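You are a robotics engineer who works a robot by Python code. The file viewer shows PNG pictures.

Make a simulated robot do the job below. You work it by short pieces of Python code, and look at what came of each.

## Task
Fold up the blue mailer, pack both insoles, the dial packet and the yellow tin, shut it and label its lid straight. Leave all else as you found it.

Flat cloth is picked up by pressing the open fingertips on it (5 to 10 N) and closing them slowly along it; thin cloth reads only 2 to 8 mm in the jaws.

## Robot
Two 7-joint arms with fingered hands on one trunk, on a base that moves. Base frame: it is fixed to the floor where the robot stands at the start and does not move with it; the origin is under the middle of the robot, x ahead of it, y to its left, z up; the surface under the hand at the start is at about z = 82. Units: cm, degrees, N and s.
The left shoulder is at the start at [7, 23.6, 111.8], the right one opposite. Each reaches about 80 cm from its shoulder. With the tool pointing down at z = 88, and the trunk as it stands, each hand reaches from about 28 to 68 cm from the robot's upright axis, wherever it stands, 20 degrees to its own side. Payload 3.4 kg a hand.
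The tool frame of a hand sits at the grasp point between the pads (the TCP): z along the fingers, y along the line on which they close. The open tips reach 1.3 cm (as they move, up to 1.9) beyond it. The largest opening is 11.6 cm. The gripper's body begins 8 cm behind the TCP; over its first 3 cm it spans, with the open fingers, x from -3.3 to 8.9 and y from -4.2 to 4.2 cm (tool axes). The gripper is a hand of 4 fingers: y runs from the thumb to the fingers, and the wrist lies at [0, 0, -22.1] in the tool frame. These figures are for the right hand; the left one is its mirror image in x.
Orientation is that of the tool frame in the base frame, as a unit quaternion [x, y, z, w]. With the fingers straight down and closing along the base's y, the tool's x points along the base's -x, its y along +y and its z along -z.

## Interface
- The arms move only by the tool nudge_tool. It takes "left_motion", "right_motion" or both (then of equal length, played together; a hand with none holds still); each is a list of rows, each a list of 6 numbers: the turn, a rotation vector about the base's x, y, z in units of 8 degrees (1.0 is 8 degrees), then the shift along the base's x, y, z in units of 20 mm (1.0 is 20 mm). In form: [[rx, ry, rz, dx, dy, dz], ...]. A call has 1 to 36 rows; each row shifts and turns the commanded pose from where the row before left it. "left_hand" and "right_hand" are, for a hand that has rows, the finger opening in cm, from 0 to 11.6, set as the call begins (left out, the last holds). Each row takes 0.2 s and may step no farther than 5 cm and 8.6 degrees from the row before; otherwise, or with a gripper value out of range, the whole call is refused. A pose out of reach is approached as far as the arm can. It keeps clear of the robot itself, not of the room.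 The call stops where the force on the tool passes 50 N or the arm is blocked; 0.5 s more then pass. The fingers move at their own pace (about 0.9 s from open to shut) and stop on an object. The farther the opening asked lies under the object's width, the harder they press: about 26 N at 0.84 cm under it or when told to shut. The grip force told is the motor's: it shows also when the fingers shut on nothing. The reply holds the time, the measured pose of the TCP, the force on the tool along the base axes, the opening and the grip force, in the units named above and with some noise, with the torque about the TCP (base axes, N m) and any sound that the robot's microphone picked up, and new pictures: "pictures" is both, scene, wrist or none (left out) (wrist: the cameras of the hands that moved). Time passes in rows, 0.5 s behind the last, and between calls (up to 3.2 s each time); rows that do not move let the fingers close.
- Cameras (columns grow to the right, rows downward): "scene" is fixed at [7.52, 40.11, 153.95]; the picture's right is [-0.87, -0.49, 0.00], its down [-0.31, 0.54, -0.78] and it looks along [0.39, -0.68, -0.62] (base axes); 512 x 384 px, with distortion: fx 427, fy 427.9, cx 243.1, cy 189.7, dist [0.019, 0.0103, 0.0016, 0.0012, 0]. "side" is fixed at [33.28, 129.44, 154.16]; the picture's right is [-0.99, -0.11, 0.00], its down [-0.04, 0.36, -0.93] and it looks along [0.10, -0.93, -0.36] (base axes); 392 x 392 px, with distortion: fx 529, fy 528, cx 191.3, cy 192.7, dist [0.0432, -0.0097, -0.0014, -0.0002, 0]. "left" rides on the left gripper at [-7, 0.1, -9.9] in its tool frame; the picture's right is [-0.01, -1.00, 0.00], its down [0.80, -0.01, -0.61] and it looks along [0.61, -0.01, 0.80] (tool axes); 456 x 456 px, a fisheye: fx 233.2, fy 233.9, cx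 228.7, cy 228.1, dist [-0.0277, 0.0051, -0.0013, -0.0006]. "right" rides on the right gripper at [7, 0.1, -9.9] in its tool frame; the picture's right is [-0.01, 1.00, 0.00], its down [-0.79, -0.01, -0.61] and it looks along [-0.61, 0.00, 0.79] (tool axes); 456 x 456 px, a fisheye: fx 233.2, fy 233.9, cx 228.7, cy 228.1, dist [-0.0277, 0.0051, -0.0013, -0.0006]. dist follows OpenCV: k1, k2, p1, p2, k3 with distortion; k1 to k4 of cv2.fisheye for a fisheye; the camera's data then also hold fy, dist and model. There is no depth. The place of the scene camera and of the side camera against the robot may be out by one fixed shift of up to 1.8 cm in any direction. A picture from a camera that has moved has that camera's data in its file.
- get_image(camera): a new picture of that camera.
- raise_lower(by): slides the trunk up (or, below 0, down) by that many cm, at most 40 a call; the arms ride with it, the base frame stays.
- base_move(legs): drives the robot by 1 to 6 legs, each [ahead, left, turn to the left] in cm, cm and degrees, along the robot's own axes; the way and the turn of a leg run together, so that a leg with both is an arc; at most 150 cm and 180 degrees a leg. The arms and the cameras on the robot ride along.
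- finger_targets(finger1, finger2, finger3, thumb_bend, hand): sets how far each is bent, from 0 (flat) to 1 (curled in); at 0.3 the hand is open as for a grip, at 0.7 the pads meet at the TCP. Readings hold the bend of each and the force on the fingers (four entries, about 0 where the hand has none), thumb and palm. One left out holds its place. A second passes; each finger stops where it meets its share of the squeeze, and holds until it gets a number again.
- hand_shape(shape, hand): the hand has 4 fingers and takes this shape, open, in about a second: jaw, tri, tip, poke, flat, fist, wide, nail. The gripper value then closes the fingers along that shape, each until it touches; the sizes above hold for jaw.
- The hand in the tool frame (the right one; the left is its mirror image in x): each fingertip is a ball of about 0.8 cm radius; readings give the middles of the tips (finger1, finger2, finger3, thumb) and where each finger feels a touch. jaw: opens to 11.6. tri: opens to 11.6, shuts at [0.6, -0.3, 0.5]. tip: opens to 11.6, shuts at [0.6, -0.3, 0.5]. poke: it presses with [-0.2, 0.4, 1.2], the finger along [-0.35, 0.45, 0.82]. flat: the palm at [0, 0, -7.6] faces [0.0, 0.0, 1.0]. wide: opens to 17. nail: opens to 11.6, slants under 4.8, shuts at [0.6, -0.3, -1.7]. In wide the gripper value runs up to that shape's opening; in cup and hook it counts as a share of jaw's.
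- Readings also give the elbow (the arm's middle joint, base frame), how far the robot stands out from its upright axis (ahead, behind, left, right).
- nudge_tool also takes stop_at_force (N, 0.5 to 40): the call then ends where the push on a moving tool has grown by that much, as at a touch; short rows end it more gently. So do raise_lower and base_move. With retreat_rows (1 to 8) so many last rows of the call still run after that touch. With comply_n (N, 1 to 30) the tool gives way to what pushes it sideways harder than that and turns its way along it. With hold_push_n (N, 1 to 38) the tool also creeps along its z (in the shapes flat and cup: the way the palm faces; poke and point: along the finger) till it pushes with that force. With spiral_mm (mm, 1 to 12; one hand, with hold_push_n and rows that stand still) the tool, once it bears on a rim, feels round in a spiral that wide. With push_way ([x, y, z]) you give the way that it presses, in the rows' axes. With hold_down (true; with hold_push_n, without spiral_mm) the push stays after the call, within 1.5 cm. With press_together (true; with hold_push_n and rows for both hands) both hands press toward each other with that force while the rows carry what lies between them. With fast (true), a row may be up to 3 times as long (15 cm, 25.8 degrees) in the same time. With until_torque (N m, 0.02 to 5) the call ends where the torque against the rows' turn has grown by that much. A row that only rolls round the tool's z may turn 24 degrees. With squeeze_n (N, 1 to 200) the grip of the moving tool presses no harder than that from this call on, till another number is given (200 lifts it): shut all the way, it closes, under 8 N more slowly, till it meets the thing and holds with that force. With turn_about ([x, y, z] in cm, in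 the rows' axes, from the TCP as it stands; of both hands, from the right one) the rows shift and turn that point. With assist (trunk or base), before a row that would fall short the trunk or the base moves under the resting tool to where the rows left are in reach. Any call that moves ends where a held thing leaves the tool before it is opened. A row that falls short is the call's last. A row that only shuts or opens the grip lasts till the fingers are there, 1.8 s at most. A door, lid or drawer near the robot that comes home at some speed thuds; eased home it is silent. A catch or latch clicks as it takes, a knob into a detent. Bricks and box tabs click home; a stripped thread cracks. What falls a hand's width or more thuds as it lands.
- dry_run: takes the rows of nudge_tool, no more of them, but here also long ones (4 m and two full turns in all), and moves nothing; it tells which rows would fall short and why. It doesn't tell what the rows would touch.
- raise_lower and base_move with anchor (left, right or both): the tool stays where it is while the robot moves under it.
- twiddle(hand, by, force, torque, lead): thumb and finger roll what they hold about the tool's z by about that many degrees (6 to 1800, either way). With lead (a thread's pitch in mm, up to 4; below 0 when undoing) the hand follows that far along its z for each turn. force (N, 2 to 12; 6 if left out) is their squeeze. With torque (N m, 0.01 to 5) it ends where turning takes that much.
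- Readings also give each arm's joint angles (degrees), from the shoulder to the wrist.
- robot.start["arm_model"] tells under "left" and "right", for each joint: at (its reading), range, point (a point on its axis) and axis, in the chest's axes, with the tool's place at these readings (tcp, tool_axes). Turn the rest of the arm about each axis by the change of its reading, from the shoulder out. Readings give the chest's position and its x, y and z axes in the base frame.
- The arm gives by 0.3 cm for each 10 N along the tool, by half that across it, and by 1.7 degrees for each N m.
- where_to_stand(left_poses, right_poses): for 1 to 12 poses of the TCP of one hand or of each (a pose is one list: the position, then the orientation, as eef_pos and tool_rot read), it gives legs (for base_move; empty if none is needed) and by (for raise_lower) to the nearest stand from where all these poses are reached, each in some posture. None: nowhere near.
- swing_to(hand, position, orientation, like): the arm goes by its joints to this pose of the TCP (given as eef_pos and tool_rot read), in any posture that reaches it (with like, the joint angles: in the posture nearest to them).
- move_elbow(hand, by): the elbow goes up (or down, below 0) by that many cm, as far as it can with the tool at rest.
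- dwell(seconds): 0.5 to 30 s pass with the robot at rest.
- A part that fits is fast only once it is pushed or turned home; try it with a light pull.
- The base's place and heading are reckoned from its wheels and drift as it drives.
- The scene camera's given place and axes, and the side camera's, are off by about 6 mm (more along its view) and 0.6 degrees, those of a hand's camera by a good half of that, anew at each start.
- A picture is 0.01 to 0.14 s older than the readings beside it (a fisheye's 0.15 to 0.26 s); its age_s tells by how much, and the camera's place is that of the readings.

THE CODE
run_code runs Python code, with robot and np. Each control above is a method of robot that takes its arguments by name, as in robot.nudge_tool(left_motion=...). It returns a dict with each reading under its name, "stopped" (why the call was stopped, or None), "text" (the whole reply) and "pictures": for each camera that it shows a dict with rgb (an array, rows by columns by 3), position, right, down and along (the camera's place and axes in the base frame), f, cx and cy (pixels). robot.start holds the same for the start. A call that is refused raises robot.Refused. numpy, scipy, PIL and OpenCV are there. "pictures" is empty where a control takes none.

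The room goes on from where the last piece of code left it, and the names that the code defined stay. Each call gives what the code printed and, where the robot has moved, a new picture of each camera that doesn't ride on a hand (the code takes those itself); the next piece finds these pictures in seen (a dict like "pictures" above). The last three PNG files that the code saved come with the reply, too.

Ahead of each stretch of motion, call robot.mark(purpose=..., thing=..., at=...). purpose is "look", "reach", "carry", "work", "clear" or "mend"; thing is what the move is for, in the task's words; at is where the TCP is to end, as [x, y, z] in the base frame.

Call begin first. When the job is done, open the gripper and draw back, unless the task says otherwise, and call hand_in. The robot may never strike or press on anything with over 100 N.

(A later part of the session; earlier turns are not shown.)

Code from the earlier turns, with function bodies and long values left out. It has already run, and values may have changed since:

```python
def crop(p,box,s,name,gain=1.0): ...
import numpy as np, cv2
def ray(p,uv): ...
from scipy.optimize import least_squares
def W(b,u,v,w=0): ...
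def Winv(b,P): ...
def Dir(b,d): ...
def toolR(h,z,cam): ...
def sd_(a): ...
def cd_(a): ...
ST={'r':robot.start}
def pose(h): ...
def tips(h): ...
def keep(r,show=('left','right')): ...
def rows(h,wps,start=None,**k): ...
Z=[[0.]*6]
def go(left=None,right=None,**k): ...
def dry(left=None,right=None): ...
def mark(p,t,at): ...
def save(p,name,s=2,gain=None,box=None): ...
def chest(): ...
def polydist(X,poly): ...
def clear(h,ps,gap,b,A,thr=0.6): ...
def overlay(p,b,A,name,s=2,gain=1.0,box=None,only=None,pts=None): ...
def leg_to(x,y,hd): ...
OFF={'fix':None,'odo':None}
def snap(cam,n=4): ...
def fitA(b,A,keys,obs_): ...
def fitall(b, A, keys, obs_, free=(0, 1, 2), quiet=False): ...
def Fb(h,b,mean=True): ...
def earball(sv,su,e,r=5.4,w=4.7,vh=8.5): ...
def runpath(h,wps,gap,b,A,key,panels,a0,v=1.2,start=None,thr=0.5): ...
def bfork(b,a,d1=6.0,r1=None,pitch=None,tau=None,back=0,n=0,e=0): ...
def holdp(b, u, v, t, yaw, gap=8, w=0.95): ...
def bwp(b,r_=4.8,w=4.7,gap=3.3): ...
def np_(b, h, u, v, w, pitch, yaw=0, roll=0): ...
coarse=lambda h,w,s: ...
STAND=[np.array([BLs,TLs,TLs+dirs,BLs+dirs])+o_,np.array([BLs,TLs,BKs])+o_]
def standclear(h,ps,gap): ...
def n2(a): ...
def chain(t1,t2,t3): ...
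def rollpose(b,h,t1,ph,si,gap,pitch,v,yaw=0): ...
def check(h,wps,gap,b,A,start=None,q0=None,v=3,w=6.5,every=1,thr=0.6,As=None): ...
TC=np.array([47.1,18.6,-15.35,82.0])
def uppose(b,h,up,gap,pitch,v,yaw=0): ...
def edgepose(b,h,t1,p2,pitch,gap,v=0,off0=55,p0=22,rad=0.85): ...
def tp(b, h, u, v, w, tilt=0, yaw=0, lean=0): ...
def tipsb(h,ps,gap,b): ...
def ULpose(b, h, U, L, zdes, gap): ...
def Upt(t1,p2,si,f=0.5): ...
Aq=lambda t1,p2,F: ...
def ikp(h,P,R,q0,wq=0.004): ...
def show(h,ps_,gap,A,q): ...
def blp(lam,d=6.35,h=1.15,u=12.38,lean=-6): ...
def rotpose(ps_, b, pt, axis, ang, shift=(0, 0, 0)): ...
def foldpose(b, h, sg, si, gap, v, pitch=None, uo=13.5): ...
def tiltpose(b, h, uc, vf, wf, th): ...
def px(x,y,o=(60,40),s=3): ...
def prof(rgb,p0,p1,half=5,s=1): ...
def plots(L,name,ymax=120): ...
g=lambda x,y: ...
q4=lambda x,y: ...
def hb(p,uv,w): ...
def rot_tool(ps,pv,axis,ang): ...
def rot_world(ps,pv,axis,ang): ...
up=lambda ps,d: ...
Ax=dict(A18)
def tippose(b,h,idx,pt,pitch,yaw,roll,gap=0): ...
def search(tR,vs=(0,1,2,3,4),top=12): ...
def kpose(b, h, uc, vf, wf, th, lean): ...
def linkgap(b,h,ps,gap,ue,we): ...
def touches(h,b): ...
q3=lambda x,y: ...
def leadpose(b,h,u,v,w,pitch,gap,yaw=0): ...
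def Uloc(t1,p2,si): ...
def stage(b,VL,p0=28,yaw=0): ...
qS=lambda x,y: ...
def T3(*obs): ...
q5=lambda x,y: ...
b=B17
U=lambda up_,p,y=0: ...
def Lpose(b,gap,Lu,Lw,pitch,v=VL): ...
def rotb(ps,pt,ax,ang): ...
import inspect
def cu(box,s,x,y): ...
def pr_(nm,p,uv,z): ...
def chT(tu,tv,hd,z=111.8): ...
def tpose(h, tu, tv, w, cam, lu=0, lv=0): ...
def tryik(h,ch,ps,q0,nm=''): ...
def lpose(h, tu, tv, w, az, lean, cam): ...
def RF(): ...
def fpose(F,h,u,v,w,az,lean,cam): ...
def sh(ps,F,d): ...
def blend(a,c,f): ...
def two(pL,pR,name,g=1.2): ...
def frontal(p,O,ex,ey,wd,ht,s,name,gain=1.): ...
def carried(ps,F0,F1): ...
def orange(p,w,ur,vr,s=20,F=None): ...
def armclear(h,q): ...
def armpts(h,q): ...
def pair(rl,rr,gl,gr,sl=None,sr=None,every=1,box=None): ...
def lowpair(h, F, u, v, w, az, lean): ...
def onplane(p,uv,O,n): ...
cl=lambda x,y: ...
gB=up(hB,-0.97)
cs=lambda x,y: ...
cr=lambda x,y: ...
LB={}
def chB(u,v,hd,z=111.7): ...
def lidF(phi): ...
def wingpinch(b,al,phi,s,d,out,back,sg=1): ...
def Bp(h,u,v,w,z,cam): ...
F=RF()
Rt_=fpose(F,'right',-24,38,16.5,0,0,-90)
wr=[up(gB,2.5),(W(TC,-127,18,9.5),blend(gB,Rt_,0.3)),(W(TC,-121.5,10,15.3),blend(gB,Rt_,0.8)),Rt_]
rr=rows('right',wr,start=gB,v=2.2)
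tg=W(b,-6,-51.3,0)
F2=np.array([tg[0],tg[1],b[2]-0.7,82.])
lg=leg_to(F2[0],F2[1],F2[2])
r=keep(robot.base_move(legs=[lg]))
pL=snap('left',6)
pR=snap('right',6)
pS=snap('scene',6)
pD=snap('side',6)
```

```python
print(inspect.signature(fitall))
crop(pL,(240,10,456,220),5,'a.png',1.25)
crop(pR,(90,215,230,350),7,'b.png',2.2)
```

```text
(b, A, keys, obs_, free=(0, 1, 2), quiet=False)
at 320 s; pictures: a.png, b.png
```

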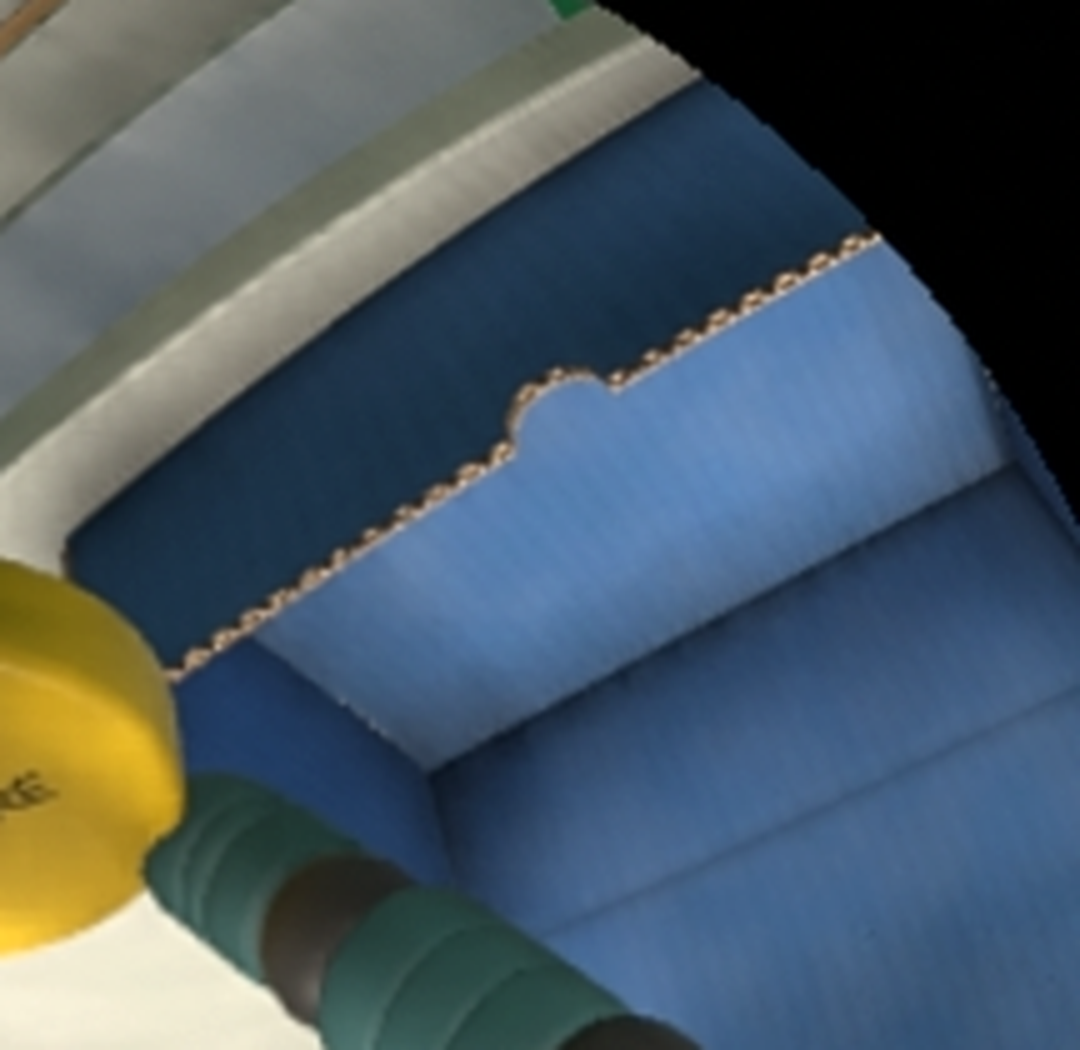

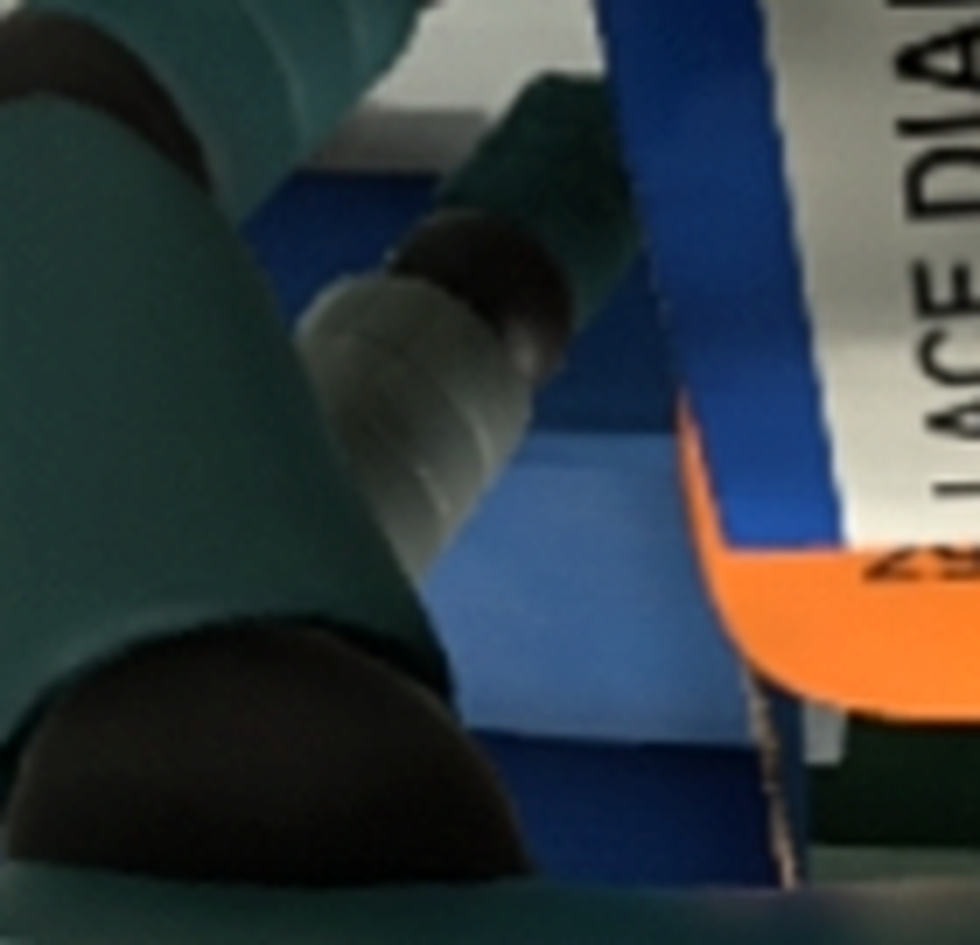

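```python
def fitbox(b0,obs,free=(0,1,2),show=True):
    b0=np.array(b0,float)
    def mk(x): c=b0.copy(); c[list(free)]=x; return c
    def res(x):
        c=mk(x); o=[]
        for p,uv,g in obs:
            r_=ray(p,uv); g=np.array(g,float)
            if g.ndim==1:
                X=W(c,*g)-p['position']; e=X/np.linalg.norm(X)-r_; o+=[e@p['right']*p['f'],e@p['down']*p['f']]
            else:
                n=np.cross(W(c,*g[0])-p['position'],W(c,*g[1])-p['position']); o.append(r_@n/np.linalg.norm(n)*p['f'])
        return np.array(o)
    f=least_squares(res,b0[list(free)],loss='soft_l1')
    if show: print(mk(f.x).round(2),'res',res(f.x).round(1))
    return mk(f.x)
FT=[(-12,-7.95,7.25),(12,-7.95,7.25)]; FB=[(-12,-8.08,0.05),(12,-8.08,0.05)]; BFl=[(-12,7.75,0.22),(12,7.75,0.22)]
RFl=[(-11.95,-7,0.22),(-11.95,7,0.22)]; LFl=[(11.95,-7,0.22),(11.95,7,0.22)]; RO=[(-12.77,-7,7.44),(-12.77,7,7.44)]; RB=[(-12.77,-7,0.05),(-12.77,7,0.05)]
cl=lambda x,y:(pL,cu((240,10),5,x,y)); cr=lambda x,y:(pR,cu((90,215),7,x,y))
obs=[cl(*a)+(g,) for a,g in [((176,672),FT),((312,580),FT),((470,472),FT),((653,360),FT),((868,240),FT),((563,418),(0,-7.95,7.25)),((100,515),FB),((400,275),FB),((690,85),FB),((428,770),(-11.95,7.75,0.22)),((1015,462),(11.95,7.75,0.22)),((700,625),BFl),((260,637),RFl)]]
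obs+=[cr(*a)+(g,) for a,g in [((297,170),(-12.77,8.0,0.05)),((420,177),RB),((600,432),RO),((600,740),LFl),((770,770),FT),((790,880),FT)]]
B18=fitbox(b,obs); fitbox(b,obs,(0,1,2,3)); fitbox(b,obs[:13]); 
# the same mailer as the fixed cameras saw it before the drive (picture of the last call but two)
```

```text
[ 54.39   1.12 -13.54  82.13] res [ -0.7  -0.4  -1.   -0.6  -0.1   1.2  -0.4   3.    2.4   2.3  -0.4   0.3
   0.9  -1.1   0.3  -1.3 -24.6  -0.7  -0.3   0.7   0.5   0.1   0.2]
[ 54.49   1.13 -13.54  82.01] res [ -0.7  -0.3  -0.9  -0.6  -0.1   1.5  -0.6   2.9   2.2   2.2  -0.2  -0.1
   0.8  -1.3   0.5  -0.7 -24.7  -1.   -0.7   0.2   0.2  -0.3  -0.1]
[ 54.39   1.09 -13.5   82.13] res [-0.8 -0.5 -1.1 -0.7 -0.2  1.  -0.2  2.9  2.3  2.3 -0.5  0.4  0.8 -1.1
  0.2 -1.5]
at 320 s; pictures: none, as the robot has not moved
```

```python
cs=lambda x,y:(pS,cu((0,135),4.5,x,y)); cd2=lambda x,y:(pD,cu((95,140),6,x,y))
obs=[cs(*a)+(g,) for a,g in [((600,862),FT),((850,668),FT),((505,945),FT),((735,762),(0,-7.95,7.25)),((965,683),(-12.77,-8.0,0.05)),((505,1075),(12.77,-8.0,0.05)),((958,577),(-12.77,-7.95,7.35)),((262,712),(11.5,7.8,7.35)),((708,417),(-11.5,7.8,7.35))]]
obs+=[cd2(*a)+(g,) for a,g in [((533,787),(12.77,-7.95,7.35)),((705,530),(-12.77,-7.95,7.35)),((703,662),(-12.77,-8.0,0.05)),((172,880),(12.77,8.0,0.05)),((530,938),(12.77,-8.0,0.05))]]
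Bold=fitbox(b,obs)
def remap(P): return W(B18,*Winv(Bold,P).T) if np.ndim(P)>1 else W(B18,*Winv(Bold,P))
dh=B18[2]-Bold[2]
o_=remap(np.array([OFF['odo'][0],OFF['odo'][1],82.])); OFF['odo']=np.array([o_[0],o_[1],OFF['odo'][2]+dh])
t_=remap(np.array([TC[0],TC[1],82.])); TC[:]=[t_[0],t_[1],TC[2]+dh,82.0]
STAND[0][:]=remap(STAND[0]); STAND[1][:]=remap(STAND[1]); LB={k:remap(v_) for k,v_ in LB.items()}
b=B18.copy(); Ax['wR']=50; print(dh,TC,Winv(b,RF()[[0,1,3]]))
pS=snap('scene',6)
overlay(pS,b,Ax,'a.png',3,1.2,(0,90,340,384),pts=np.vstack([tips('left'),tips('right'),STAND[0],list(LB.values())]))
overlay(pL,b,Ax,'b.png',2.4,1.1,pts=np.vstack([STAND[0],STAND[1]])); overlay(pR,b,Ax,'c.png',2.4,1.7,pts=np.vstack([STAND[0],STAND[1]]))
```

```text
[ 53.44   3.07 -11.56  82.13] res [ 0.4 -0.6 -0.7  0.2 -1.3  0.5  0.1 -0.4  0.6  0.2 -0.3  1.5  1.4  0.3
  2.4 -0.8 -0.3 -0.5 -0.1 -0.3  0.8  0.   0.   0.1  0.6]
-1.981728406194799 [ 48.59042528  16.8633843  -17.33172841  82.        ] [ -5.51122666 -50.97582056  -0.13      ]
at 320 s; pictures: a.png, b.png, c.png
```

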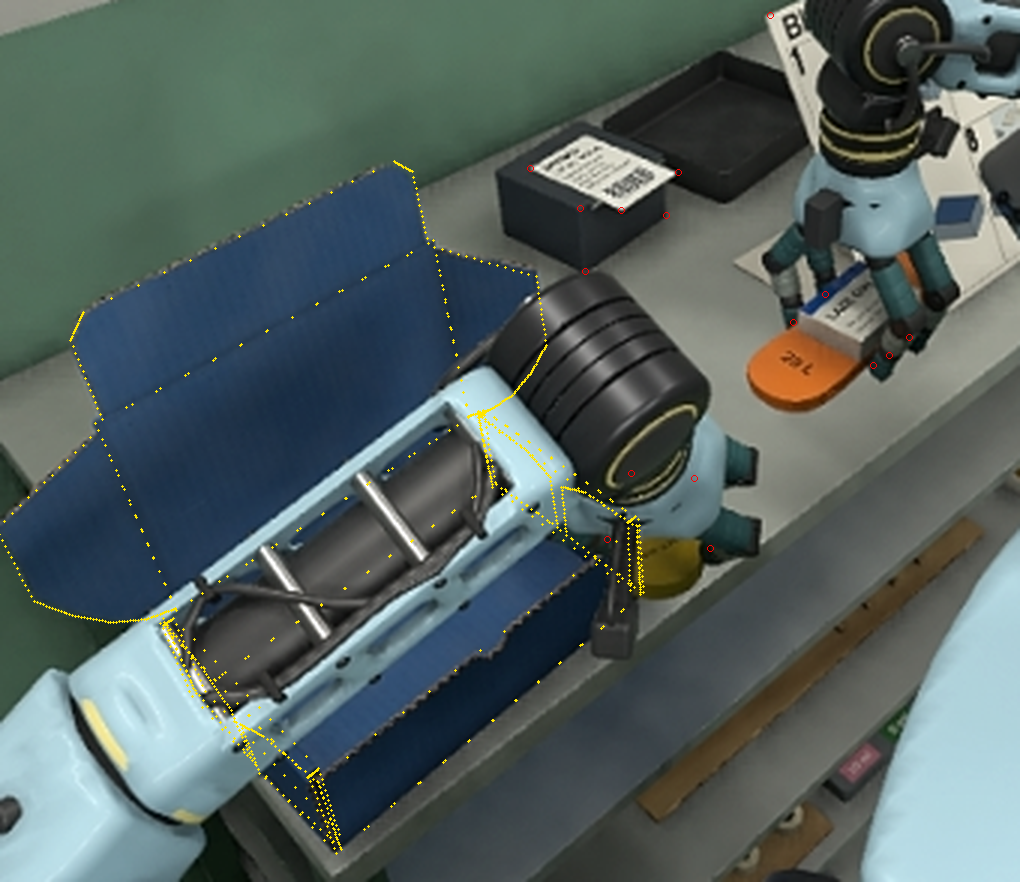

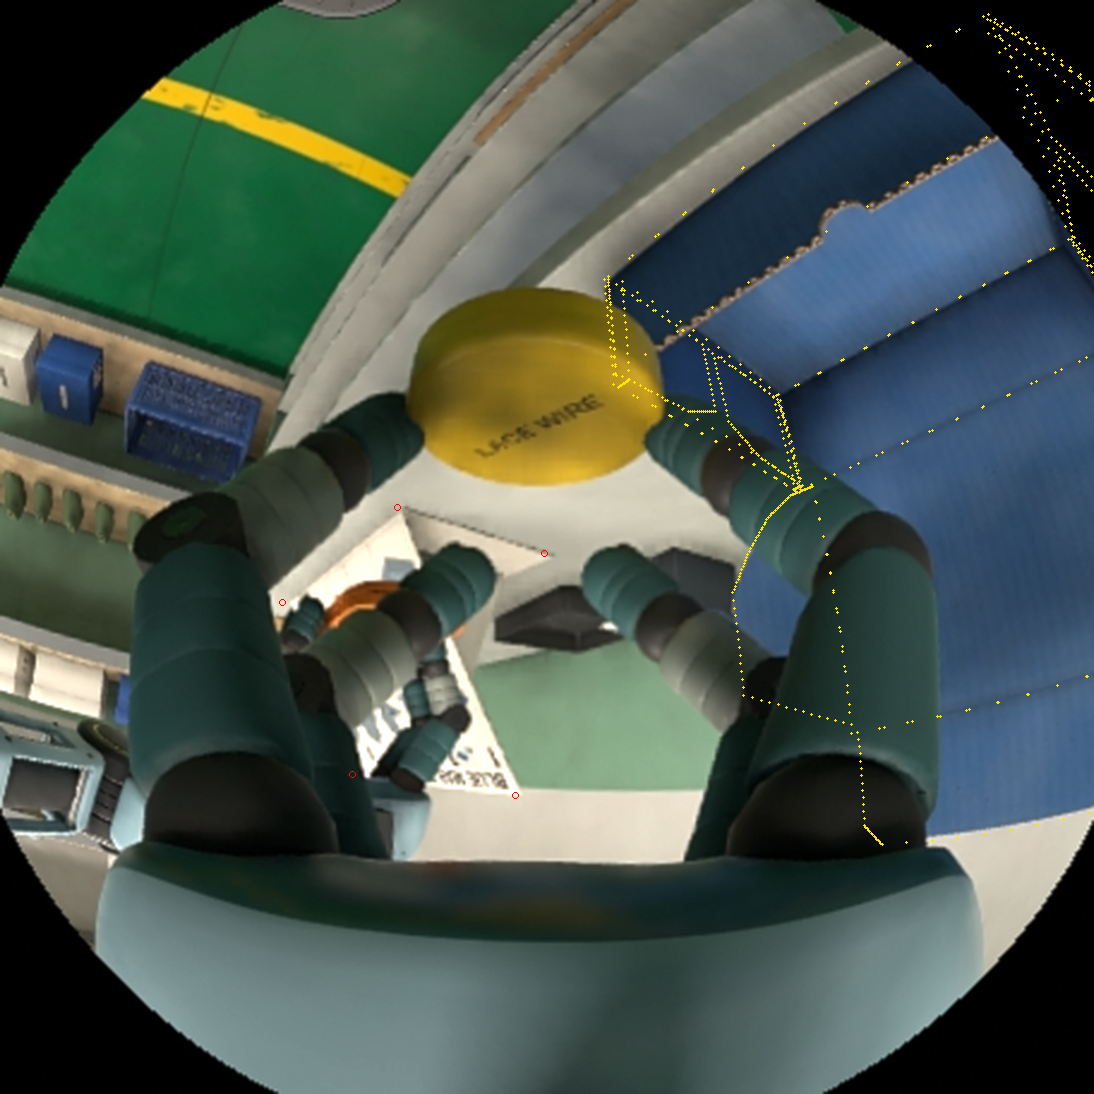

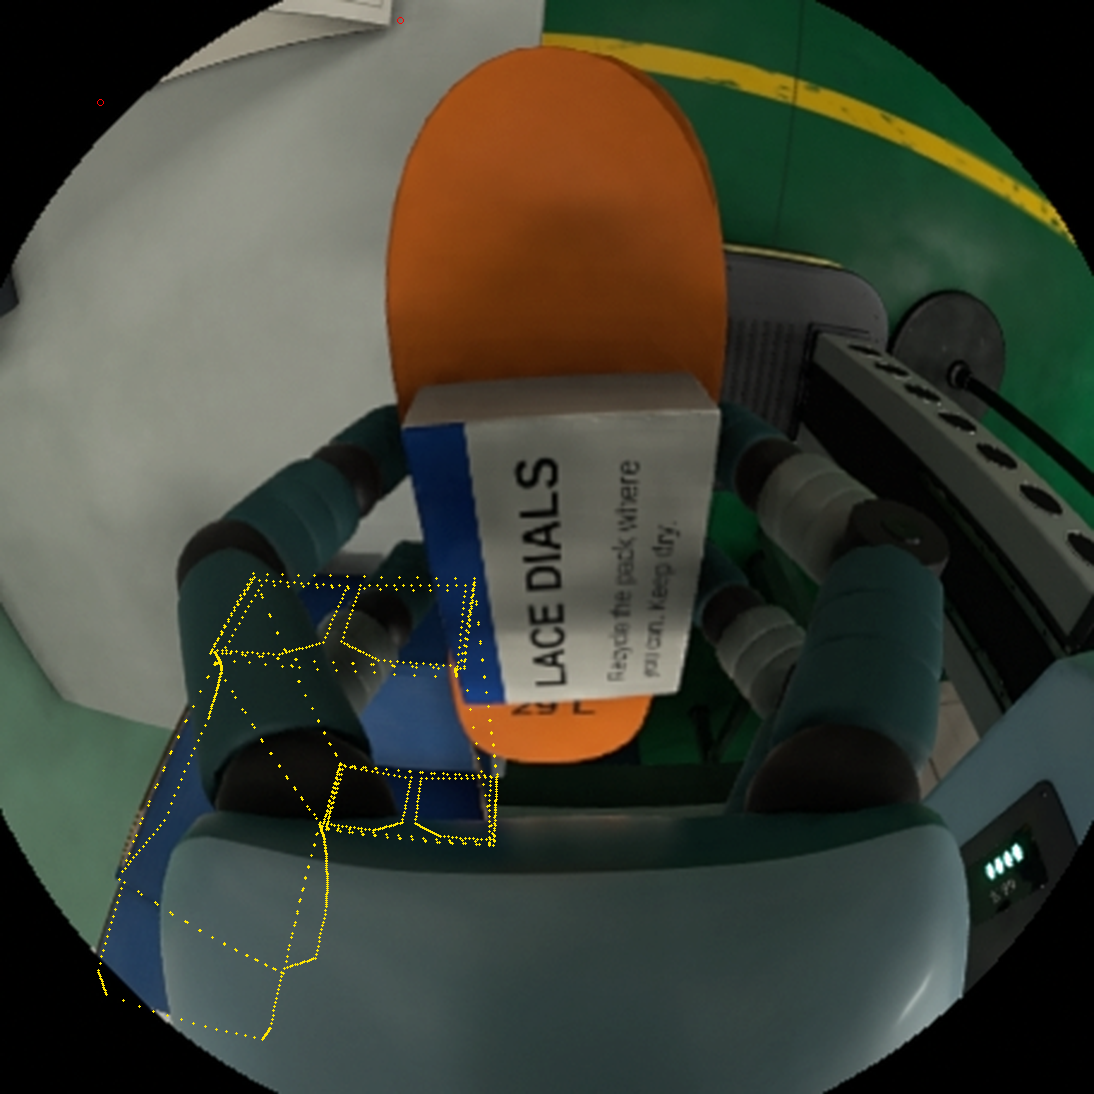

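```python
R0=pose('right'); L0=pose('left'); print(Winv(b,R0[0]),Winv(b,L0[0]))
hP=Bp('right',-0.2,0.3,10.0,(0,0,-1),(-1,0,0)); dP=Bp('right',-0.2,0.3,1.15,(0,0,-1),(-1,0,0))
wr=[(W(b,-15,-7.5,15.3),blend(R0,hP,0.5)),(W(b,-3,-0.8,12.7),hP[1]),hP]
Lw=lowpair('left',b,19,-6,15,78,27)
wl=[(W(b,6,-12.5,18),blend(L0,Lw,0.5)),Lw]
rr=rows('right',wr,n=14); rl=rows('left',wl,n=12)
pair(rl,rr,3.6,5.5,every=2,box=(b,Ax,1.5)); d=dry(rl,rr+rows('right',[dP],start=hP,n=5))
```

```text
[-28.80639037 -12.70585913  16.78      ] [ -7.04364809 -16.00435098  18.74      ]
l [ -5.8 -15.8  18.7] e0.0 st40.2 q[ 82  35 -65 134  79 -87 -49] []r [-27.6 -12.3  16.7] e0.0 st18.2 q[ 86  63 -67 123 -81 106  61] [] mut 14.6
l [ -1.  -14.8  18.5] e0.0 st44.3 q[ 78  47 -61 136  86 -84 -63] []r [-22.9 -10.7  16.3] e0.0 st21.4 q[ 86  52 -70 118 -83 106  67] [] mut 15.0
l [  3.7 -13.4  18.2] e0.0 st48.3 q[ 75  57 -57 134  92 -82 -79] []r [-18.2  -8.9  15.7] e0.0 st21.0 q[ 87  42 -72 111 -86 105  70] [] mut 15.3
l [  8.2 -11.5  17.8] e0.0 st52.2 q[ 72  64 -54 129  98 -81 -96] []r [-13.7  -6.9  15.1] e0.0 st19.7 q[ 88  32 -74 102 -89 104  71] [] mut 15.5
l [12.6 -9.2 17.2] e0.0 st55.9 q[  70   68  -54  122  103  -83 -111] []r [-9.4 -4.4 14.4] e0.0 st19.7 q[ 89  22 -77  91 -91 103  70] [] mut 15.7
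l [16.6 -6.4 16.5] e0.0 st59.5 q[  69   68  -54  111  105  -86 -125] []r [-5.1 -1.9 13.4] e0.0 st21.2 q[ 89  12 -78  78 -93 101  67] [] mut 15.4
l [17.6 -5.7 16.3] e0.0 st60.4 q[  69   67  -54  109  105  -87 -128] []r [-1.1 -0.  11.3] e0.0 st23.8 q[ 89   1 -81  64 -95  98  63] [] mut 11.9
l [17.6 -5.7 16.3] e0.0 st60.4 q[  69   67  -54  109  105  -87 -128] []r [-0.2  0.3 10.5] e0.0 st24.5 q[ 88  -1 -81  60 -96  97  62] [] mut 10.9
dry [19, 19] every row is in reach
left fingertips at the last pose, as now bent (base frame): [[50.0, 21.1, 97.1], [51.1, 17.8, 99.0], [54.7, 17.7, 99.0], [55.8, 20.9, 97.1]]
right fingertips at the last pose, as now bent (base frame): [[50.7, -0.2, 83.3], [51.7, 3.5, 83.3], [58.4, 1.8, 83.3], [57.5, -1.8, 83.4]]
at 320 s; pictures: scene, side
```

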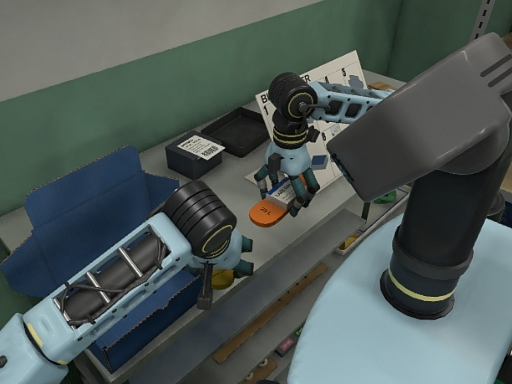

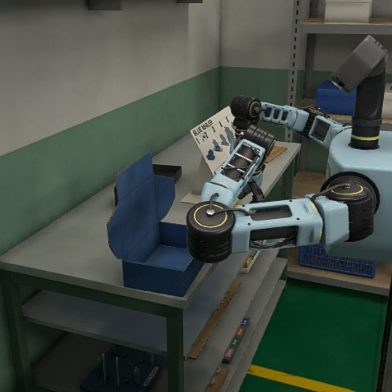

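```python
Lw=lowpair('left',b,17,-5,14,78,27); wl=[(W(b,5,-12,18),blend(L0,Lw,0.5)),Lw]; rl=rows('left',wl,n=12)
mark('carry','insoles and dial packet',hP[0])
r=go(rl,rr)
pL=snap('left',6); pR=snap('right',6); pS=snap('scene',6); pD=snap('side',6)
print(Winv(b,tips('right')).round(2))
overlay(pL,b,Ax,'a.png',2.4,1.1); overlay(pR,b,Ax,'b.png',2.4,1.7)
```

```text
t 324.2 stopped: None
  | left joints allow a turn about the tool's z of: [40.0, -300.0]
  | right joints allow a turn about the tool's z of: [110.0, -230.0]
  | stops so far: 1
  left P [53.49, 17.41, 97.42] F [0.3, 0.3, 0.0] T [0.01, -0.01, 0.01] gap 3.55 grip 4.3 ff [5.1, 0.0, 0.1, 0.1, 5.3, 0.1] q [69.3, 63.6, -55.2, 108.3, 102.2, -86.2, -125.6]
    left_touch [[-1.97, 2.45, 0.42], None, None, [-1.97, -2.27, 0.51]]
  right P [54.47, 0.8, 92.66] F [1.2, -0.1, -1.2] T [0.03, 0.0, 0.0] gap 5.35 grip 11.4 ff [9.8, 9.6, 9.3, 0.0, 10.3, 0.0] q [89.8, 0.7, -83.2, 63.2, -93.6, 95.8, 63.3]
    right_touch [[1.91, 2.99, 0.59], [-1.78, 2.87, 0.39], [-1.86, -3.0, 0.5], [1.8, -2.99, 0.36]]
[[-2.2  -3.33 10.04]
 [ 1.65 -3.17 10.  ]
 [ 1.59  3.59 10.03]
 [-2.16  3.67 10.21]]
at 324 s; pictures: scene, side, a.png, b.png
```

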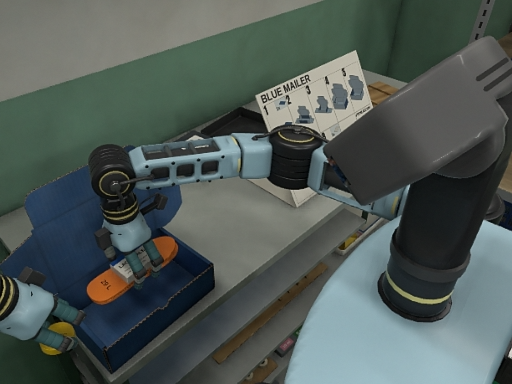

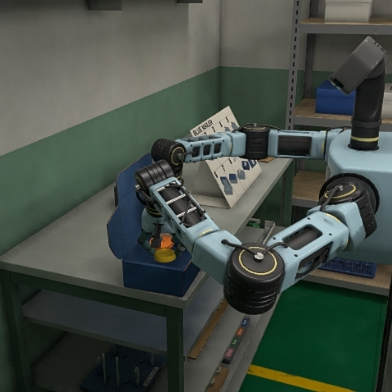

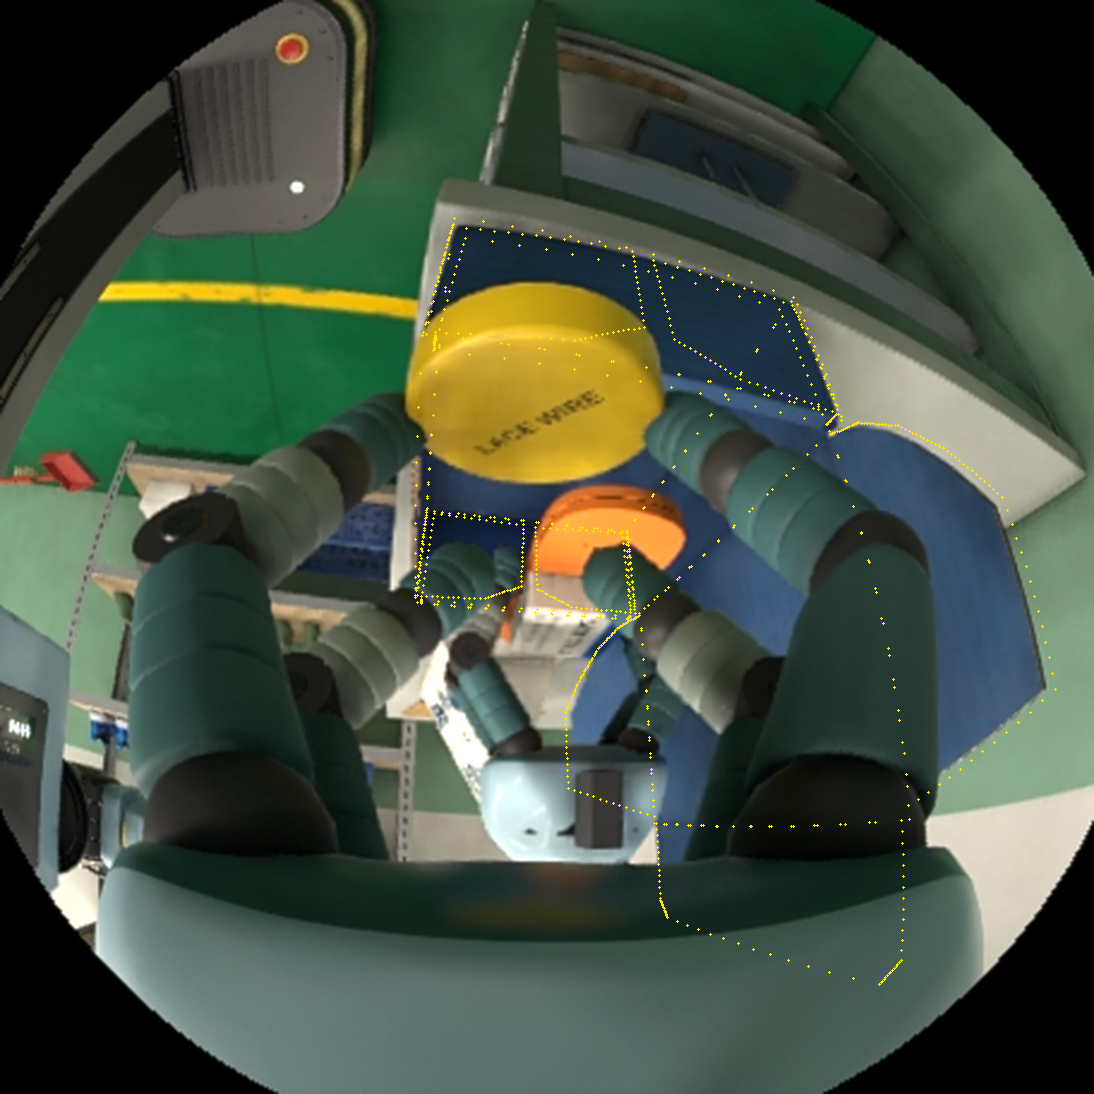

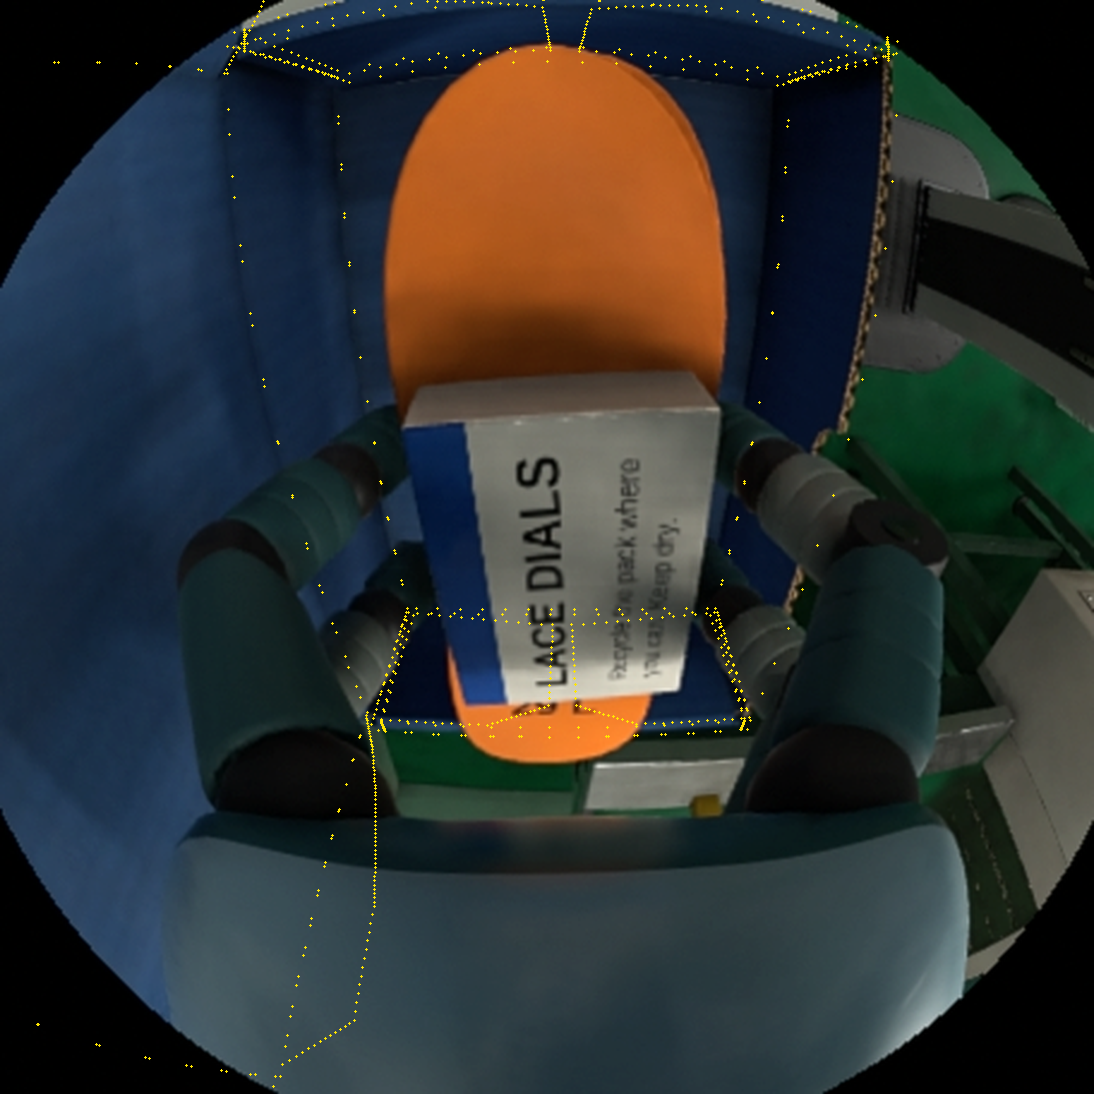

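```python
pL_w,pR_w=pL,pR
dP=Bp('right',-0.15,0.4,1.08,(0,0,-1),(-1,0,0))
mark('carry','insoles and dial packet',dP[0])
r=go(None,rows('right',[up(dP,0.6)],start=hP,n=5)+rows('right',[dP],start=up(dP,0.6),n=1))
print(Winv(b,tips('right')).round(2))
pR=snap('right',3); save(pR,'a.png',2,2.0)
```

```text
t 326.0 stopped: None
  | right joints allow a turn about the tool's z of: [110.0, -230.0]
  | stops so far: 1
  left P [53.5, 17.39, 97.43] F [0.1, 0.1, -0.4] T [-0.05, 0.03, -0.04] gap 3.55 grip 3.7 ff [5.2, 0.0, 0.0, 0.0, 5.3, 0.0] q [69.3, 63.6, -55.2, 108.3, 102.2, -86.2, -125.6]
    left_touch [[-1.95, 2.5, 0.44], None, None, [-1.99, -2.32, 0.51]]
  right P [54.71, 0.79, 83.65] F [0.8, 0.5, 0.7] T [0.02, 0.01, 0.01] gap 5.33 grip 10.6 ff [10.4, 9.9, 9.2, 0.1, 10.4, 0.0] q [81.7, 0.0, -88.6, 61.3, -98.3, 87.1, 62.3]
    right_touch [[1.88, 3.01, 0.61], [-1.77, 2.94, 0.57], [-1.89, -2.93, 0.56], [1.85, -2.96, 0.46]]
[[-2.15 -3.1   1.03]
 [ 1.7  -2.93  0.99]
 [ 1.64  3.83  1.02]
 [-2.11  3.9   1.2 ]]
at 326 s; pictures: scene, side, a.png
```

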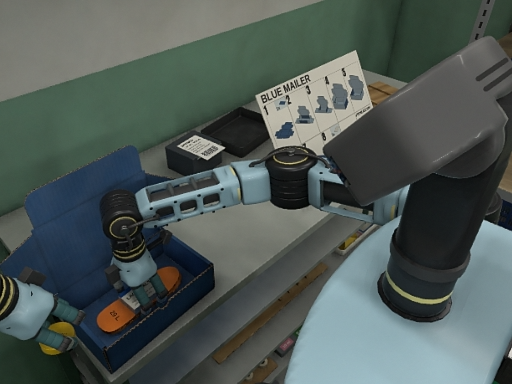

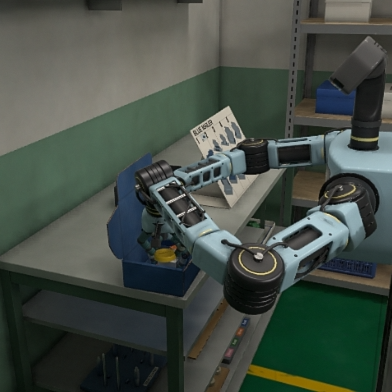

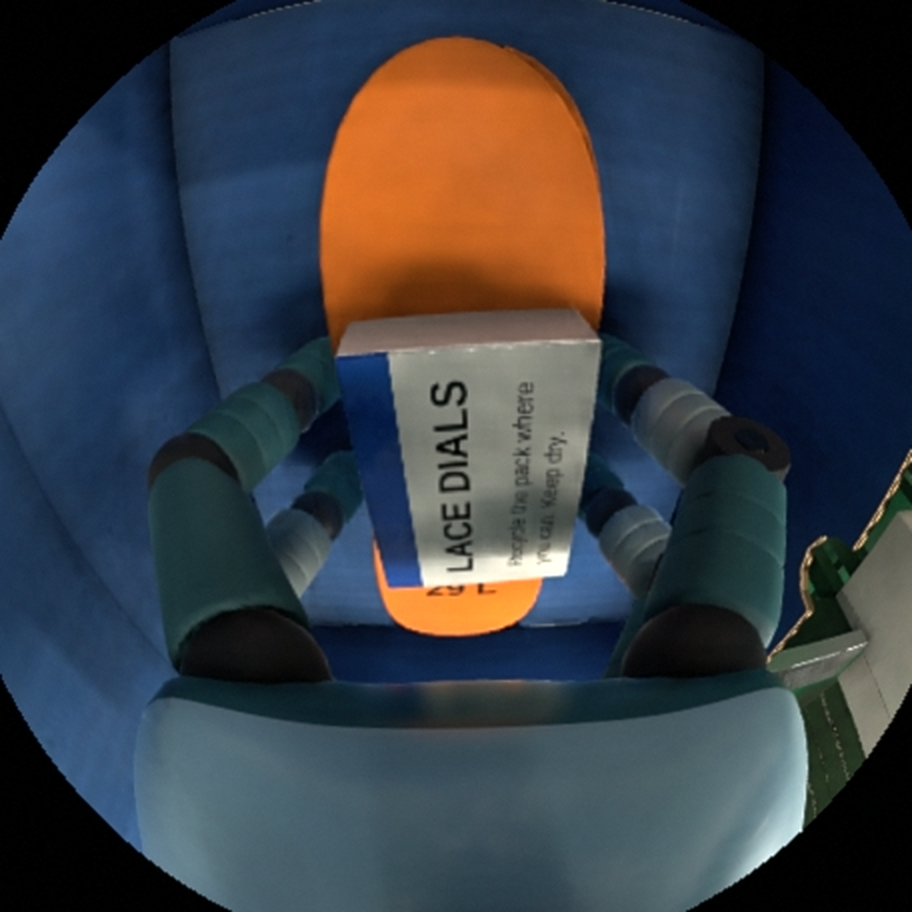

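```python
HV=8.05
def lidF(phi): return np.array([0,HV,7.35]),np.array([0,-sd_(phi),cd_(phi)]),np.array([0,-cd_(phi),-sd_(phi)])
def rwing(b,phi,u,s,d,psi,gap,pit=0):
    # right hand from the right; (u,s,d): the wing-side tip nearest the hinge; camera toward the hinge
    H_,es,ed=lidF(phi); eu=np.array([1.,0,0]); z=cd_(psi)*eu+sd_(psi)*ed; yd=cd_(psi)*ed-sd_(psi)*eu; x=-es
    z,x=cd_(pit)*z+sd_(pit)*x,cd_(pit)*x-sd_(pit)*z
    pt=H_+u*eu+s*es+d*ed-1.9*x-(gap/2+0.8)*yd-0.48*z
    return W(b,*pt),toolR('right',Dir(b,z),Dir(b,x))
Rw=rwing(b,0,-17.0,9.3,3.3,-20,4.5,8); print(Winv(b,Rw[0]))
wr=[up(dP,3),up(dP,9.5),(W(b,-7,-2.5,15),blend(dP,Rw,0.25)),(W(b,-16,-4,17.5),blend(dP,Rw,0.6)),(W(b,-22,1.5,18.3),blend(dP,Rw,0.9)),Rw]
Rw0=(W(b,-20,-3,18),blend(dP,Rw,0.8))
wr=[up(dP,3),up(dP,9.5),(W(b,-7,-2.5,15),blend(dP,Rw,0.25)),(W(b,-15,-4,17.5),blend(dP,Rw,0.6)),Rw0]
rr=Z*2+rows('right',wr,start=dP,v=3,w=7.5)
tn=lowpair('left',b,6.8,0.45,2.05,82,29); hN=up(tn,2.5)
wl=[(W(b,9.5,-1.2,12.5),blend(Lw,tn,0.6)),up(tn,6),hN]
rl=Z*7+rows('left',wl,start=Lw,n=10); print(len(rl),len(rr))
pair(rl,rr,3.6,7,sl=Lw,sr=dP,every=1,box=(b,Ax,1.2)); print(clear('left',tn,4.5,b,Ax,1.5),clear('left',tn,6.5,b,Ax,1.5))
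q=tryik('right',chest(),Rw,np.array([60,43,-53,85,-63,70,30.]),'Rw')
```

```text
[-18.24134241   7.54393052  18.59831242]
17 16
l [15.6 -4.7 15.3] e0.0 st58.2 q[  69   63  -55  108  102  -86 -126] []r [-0.1  0.4  1.6] e0.0 st23.4 q[ 82  -1 -88  59 -98  87  61] ['base:tip 0.18', 'B:prox 0.97', 'table:tip 0.36'] mut 8.5
l [15.6 -4.7 15.3] e0.0 st58.2 q[  69   63  -55  108  102  -86 -126] []r [-0.1  0.4  1.6] e0.0 st23.4 q[ 82  -1 -88  59 -98  87  61] ['base:tip 0.18', 'B:prox 0.97', 'table:tip 0.36'] mut 8.5
l [15.6 -4.7 15.3] e0.0 st58.2 q[  69   63  -55  108  102  -86 -126] []r [-0.1  0.4  3. ] e0.0 st23.5 q[ 83   0 -88  60 -97  88  61] ['B:prox 1.02', 'lid:prox 1.07'] mut 8.3
l [15.6 -4.7 15.3] e0.0 st58.2 q[  69   63  -55  108  102  -86 -126] []r [-0.1  0.4  5.9] e0.0 st23.9 q[ 86   0 -86  61 -96  91  62] ['lid:prox 1.12'] mut 8.2
l [15.6 -4.7 15.3] e0.0 st58.2 q[  69   63  -55  108  102  -86 -126] []r [-0.1  0.4  8.7] e0.0 st24.4 q[ 88   0 -84  61 -94  94  62] [] mut 8.6
l [15.6 -4.7 15.3] e0.0 st58.2 q[  69   63  -55  108  102  -86 -126] []r [-0.2  0.4 11.4] e0.0 st24.4 q[ 90   1 -82  62 -93  96  62] [] mut 9.8
l [15.6 -4.7 15.3] e0.0 st58.2 q[  69   63  -55  108  102  -86 -126] []r [-1.9 -0.4 13. ] e0.0 st21.4 q[ 89  11 -79  75 -92  92  67] [] mut 11.7
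l [14.8 -4.2 15. ] e0.0 st57.4 q[  70   61  -56  107  101  -86 -126] []r [-4.3 -1.5 14. ] e0.0 st19.5 q[ 87  21 -76  87 -91  89  69] [] mut 13.1
l [13.3 -3.3 14.5] e0.0 st55.8 q[  70   58  -57  105   99  -85 -125] []r [-6.9 -2.5 14.9] e0.0 st19.0 q[ 84  31 -72  97 -89  85  70] [] mut 14.0
l [11.8 -2.4 13.8] e0.0 st54.2 q[  70   55  -58  103   98  -85 -125] []r [-8.8 -3.1 15.7] e0.0 st19.1 q[ 81  39 -69 104 -87  80  70] [] mut 14.6
l [10.3 -1.6 13. ] e0.0 st52.6 q[  70   52  -59  101   97  -84 -125] []r [-10.8  -3.6  16.4] e0.0 st19.4 q[ 76  47 -65 110 -85  74  68] [] mut 15.5
l [ 8.8 -0.9 12.1] e0.0 st51.1 q[  70   49  -60   99   95  -83 -125] []r [-12.7  -4.   17. ] e0.0 st19.3 q[ 72  55 -61 114 -81  67  64] [] mut 16.5
l [ 7.3 -0.2 11.4] e0.0 st49.5 q[  70   46  -61   97   94  -82 -125] []r [-14.7  -4.   17.5] e0.0 st18.0 q[ 66  63 -58 116 -75  60  58] [] mut 17.3
l [ 5.9  0.4 10.4] e0.0 st48.0 q[  70   43  -62   94   93  -81 -126] []r [-16.7  -3.7  17.7] e0.0 st15.3 q[ 60  69 -55 116 -66  53  49] [] mut 18.3
l [5.4 0.6 8.7] e0.0 st47.5 q[  68   42  -63   93   91  -79 -127] []r [-18.9  -3.3  17.9] e0.0 st12.9 q[ 54  74 -52 115 -55  48  38] [] mut 20.5
l [5.4 0.6 6.8] e0.0 st47.4 q[  66   42  -64   93   90  -77 -128] []r [-20.  -3.  18.] e0.0 st11.8 q[ 50  76 -51 114 -48  46  31] [] mut 22.2
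l [5.4 0.6 5.9] e0.0 st47.4 q[  65   42  -65   93   90  -76 -128] []r [-20.  -3.  18.] e0.0 st11.8 q[ 50  76 -51 114 -48  46  31] [] mut 22.5
['base:tip 1.15', 'B:prox 1.33', 'eBL:prox 1.16', 'lid:prox 1.33', 'oL:prox 0.97', 'sL:prox 0.37', 'iL:prox 0.37', 'table:tip 1.33'] ['base:tip 1.15', 'B:prox 0.99', 'eBL:prox 1.09', 'lid:prox 0.96', 'oL:prox 0.95', 'sL:prox 0.36', 'iL:prox 0.36', 'table:tip 1.33']
Rw right [ 43.  49. -36.  88. -50.  51.  22.] err 0.0 0.0 elbow [-63. -15.  17.]
at 326 s; pictures: none, as the robot has not moved
```

```python
Rw=rwing(b,0,-18.2,9.3,3.3,-20,7.0,8)
wr=[up(dP,3),up(dP,9.5),(W(b,-7,-2.5,15),blend(dP,Rw,0.25)),(W(b,-16,-3.5,17.5),blend(dP,Rw,0.58)),(W(b,-21.5,2,18.5),blend(dP,Rw,0.85)),Rw]
rr=Z*2+rows('right',wr,start=dP,v=3.2,w=7.8)
tn=lowpair('left',b,6.6,0.45,2.05,82,27); hN=up(tn,2.5)
wl=[(W(b,9.5,-1.2,12.5),blend(Lw,tn,0.6)),up(tn,6),hN]
rl=Z*7+rows('left',wl,start=Lw,n=len(rr)-7); print(len(rl),len(rr))
pair(rl,rr,3.6,7,sl=Lw,sr=dP,every=1,box=(b,Ax,1.5)); d=dry(rl,rr)
```

```text
18 18
l [15.6 -4.7 15.3] e0.0 st58.2 q[  69   63  -55  108  102  -86 -126] []r [-0.1  0.4  1.6] e0.0 st23.4 q[ 82  -1 -88  59 -98  87  61] ['base:tip 0.18', 'B:prox 0.97', 'table:tip 0.36'] mut 8.5
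l [15.6 -4.7 15.3] e0.0 st58.2 q[  69   63  -55  108  102  -86 -126] []r [-0.1  0.4  1.6] e0.0 st23.4 q[ 82  -1 -88  59 -98  87  61] ['base:tip 0.18', 'B:prox 0.97', 'table:tip 0.36'] mut 8.5
l [15.6 -4.7 15.3] e0.0 st58.2 q[  69   63  -55  108  102  -86 -126] []r [-0.1  0.4  3.1] e0.0 st23.5 q[ 83   0 -88  60 -97  89  61] ['B:prox 1.03', 'lid:prox 1.05'] mut 8.3
l [15.6 -4.7 15.3] e0.0 st58.2 q[  69   63  -55  108  102  -86 -126] []r [-0.1  0.4  6.2] e0.0 st23.9 q[ 86   0 -86  61 -96  92  62] ['lid:prox 1.14'] mut 8.2
l [15.6 -4.7 15.3] e0.0 st58.2 q[  69   63  -55  108  102  -86 -126] []r [-0.1  0.4  9.3] e0.0 st24.5 q[ 89   0 -84  61 -94  94  62] ['lid:prox 1.24'] mut 8.8
l [15.6 -4.7 15.3] e0.0 st58.2 q[  69   63  -55  108  102  -86 -126] []r [-0.5  0.2 11.9] e0.0 st23.6 q[ 90   3 -81  65 -93  95  64] [] mut 10.1
l [15.6 -4.7 15.3] e0.0 st58.2 q[  69   63  -55  108  102  -86 -126] []r [-2.7 -0.9 13.4] e0.0 st20.5 q[ 88  15 -78  80 -91  91  68] [] mut 12.4
l [14.9 -4.2 15.1] e0.0 st57.5 q[  70   61  -56  107  101  -86 -126] []r [-5.4 -2.  14.4] e0.0 st19.1 q[ 86  25 -74  92 -90  88  70] [] mut 14.1
l [13.5 -3.4 14.5] e0.0 st56.0 q[  70   58  -57  105   99  -86 -125] []r [-8.  -2.7 15.4] e0.0 st19.0 q[ 82  35 -70 101 -88  83  70] [] mut 15.3
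l [12.2 -2.6 13.9] e0.0 st54.5 q[  70   55  -58  103   98  -85 -125] []r [-10.5  -3.3  16.2] e0.0 st19.2 q[ 78  45 -66 107 -86  77  68] ['wR:prox 1.03'] mut 16.6
l [10.8 -1.8 13.2] e0.0 st53.1 q[  70   52  -59  101   96  -85 -125] []r [-13.1  -3.7  16.8] e0.0 st19.2 q[ 73  54 -62 112 -81  70  64] [] mut 18.1
l [ 9.4 -1.2 12.5] e0.0 st51.7 q[  70   49  -60   99   95  -84 -125] []r [-15.5  -3.6  17.4] e0.0 st17.6 q[ 68  62 -59 114 -75  63  57] [] mut 19.6
l [ 8.  -0.5 11.8] e0.0 st50.2 q[  71   46  -61   97   94  -83 -125] []r [-17.9  -2.6  17.8] e0.0 st14.3 q[ 62  67 -55 113 -66  57  48] [] mut 20.8
l [ 6.6  0.1 11. ] e0.0 st48.8 q[  71   44  -62   95   92  -83 -124] []r [-20.3  -0.7  18.2] e0.0 st10.7 q[ 57  69 -52 108 -56  54  37] [] mut 22.0
l [ 5.4  0.6 10. ] e0.0 st47.5 q[  70   41  -63   93   91  -82 -125] []r [-21.5   1.5  18.5] e0.0 st7.5 q[ 52  68 -49 102 -48  52  28] [] mut 22.5
l [5.1 0.7 8.4] e0.0 st47.2 q[  69   41  -64   93   90  -80 -126] []r [-21.    4.2  18.6] e0.0 st4.7 q[ 49  62 -47  95 -44  50  22] [] mut 22.3
l [5.1 0.7 6.7] e0.0 st47.1 q[  67   41  -65   93   89  -78 -127] []r [-20.2   7.2  18.6] e0.0 st2.3 q[ 49  55 -46  87 -42  51  18] [] mut 22.1
l [5.1 0.7 5.8] e0.0 st47.1 q[  66   41  -65   92   89  -77 -127] []r [-19.9   8.7  18.6] e0.0 st1.3 q[ 50  52 -45  83 -41  51  16] [] mut 22.1
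dry [18, 18] every row is in reach
left fingertips at the last pose, as now bent (base frame): [[53.3, 7.8, 86.6], [54.2, 4.4, 88.5], [57.8, 4.0, 88.5], [59.1, 7.2, 86.6]]
right fingertips at the last pose, as now bent (base frame): [[55.3, -18.1, 98.8], [55.7, -17.7, 102.6], [61.5, -21.6, 102.6], [61.1, -22.1, 98.9]]
at 326 s; pictures: scene, side
```

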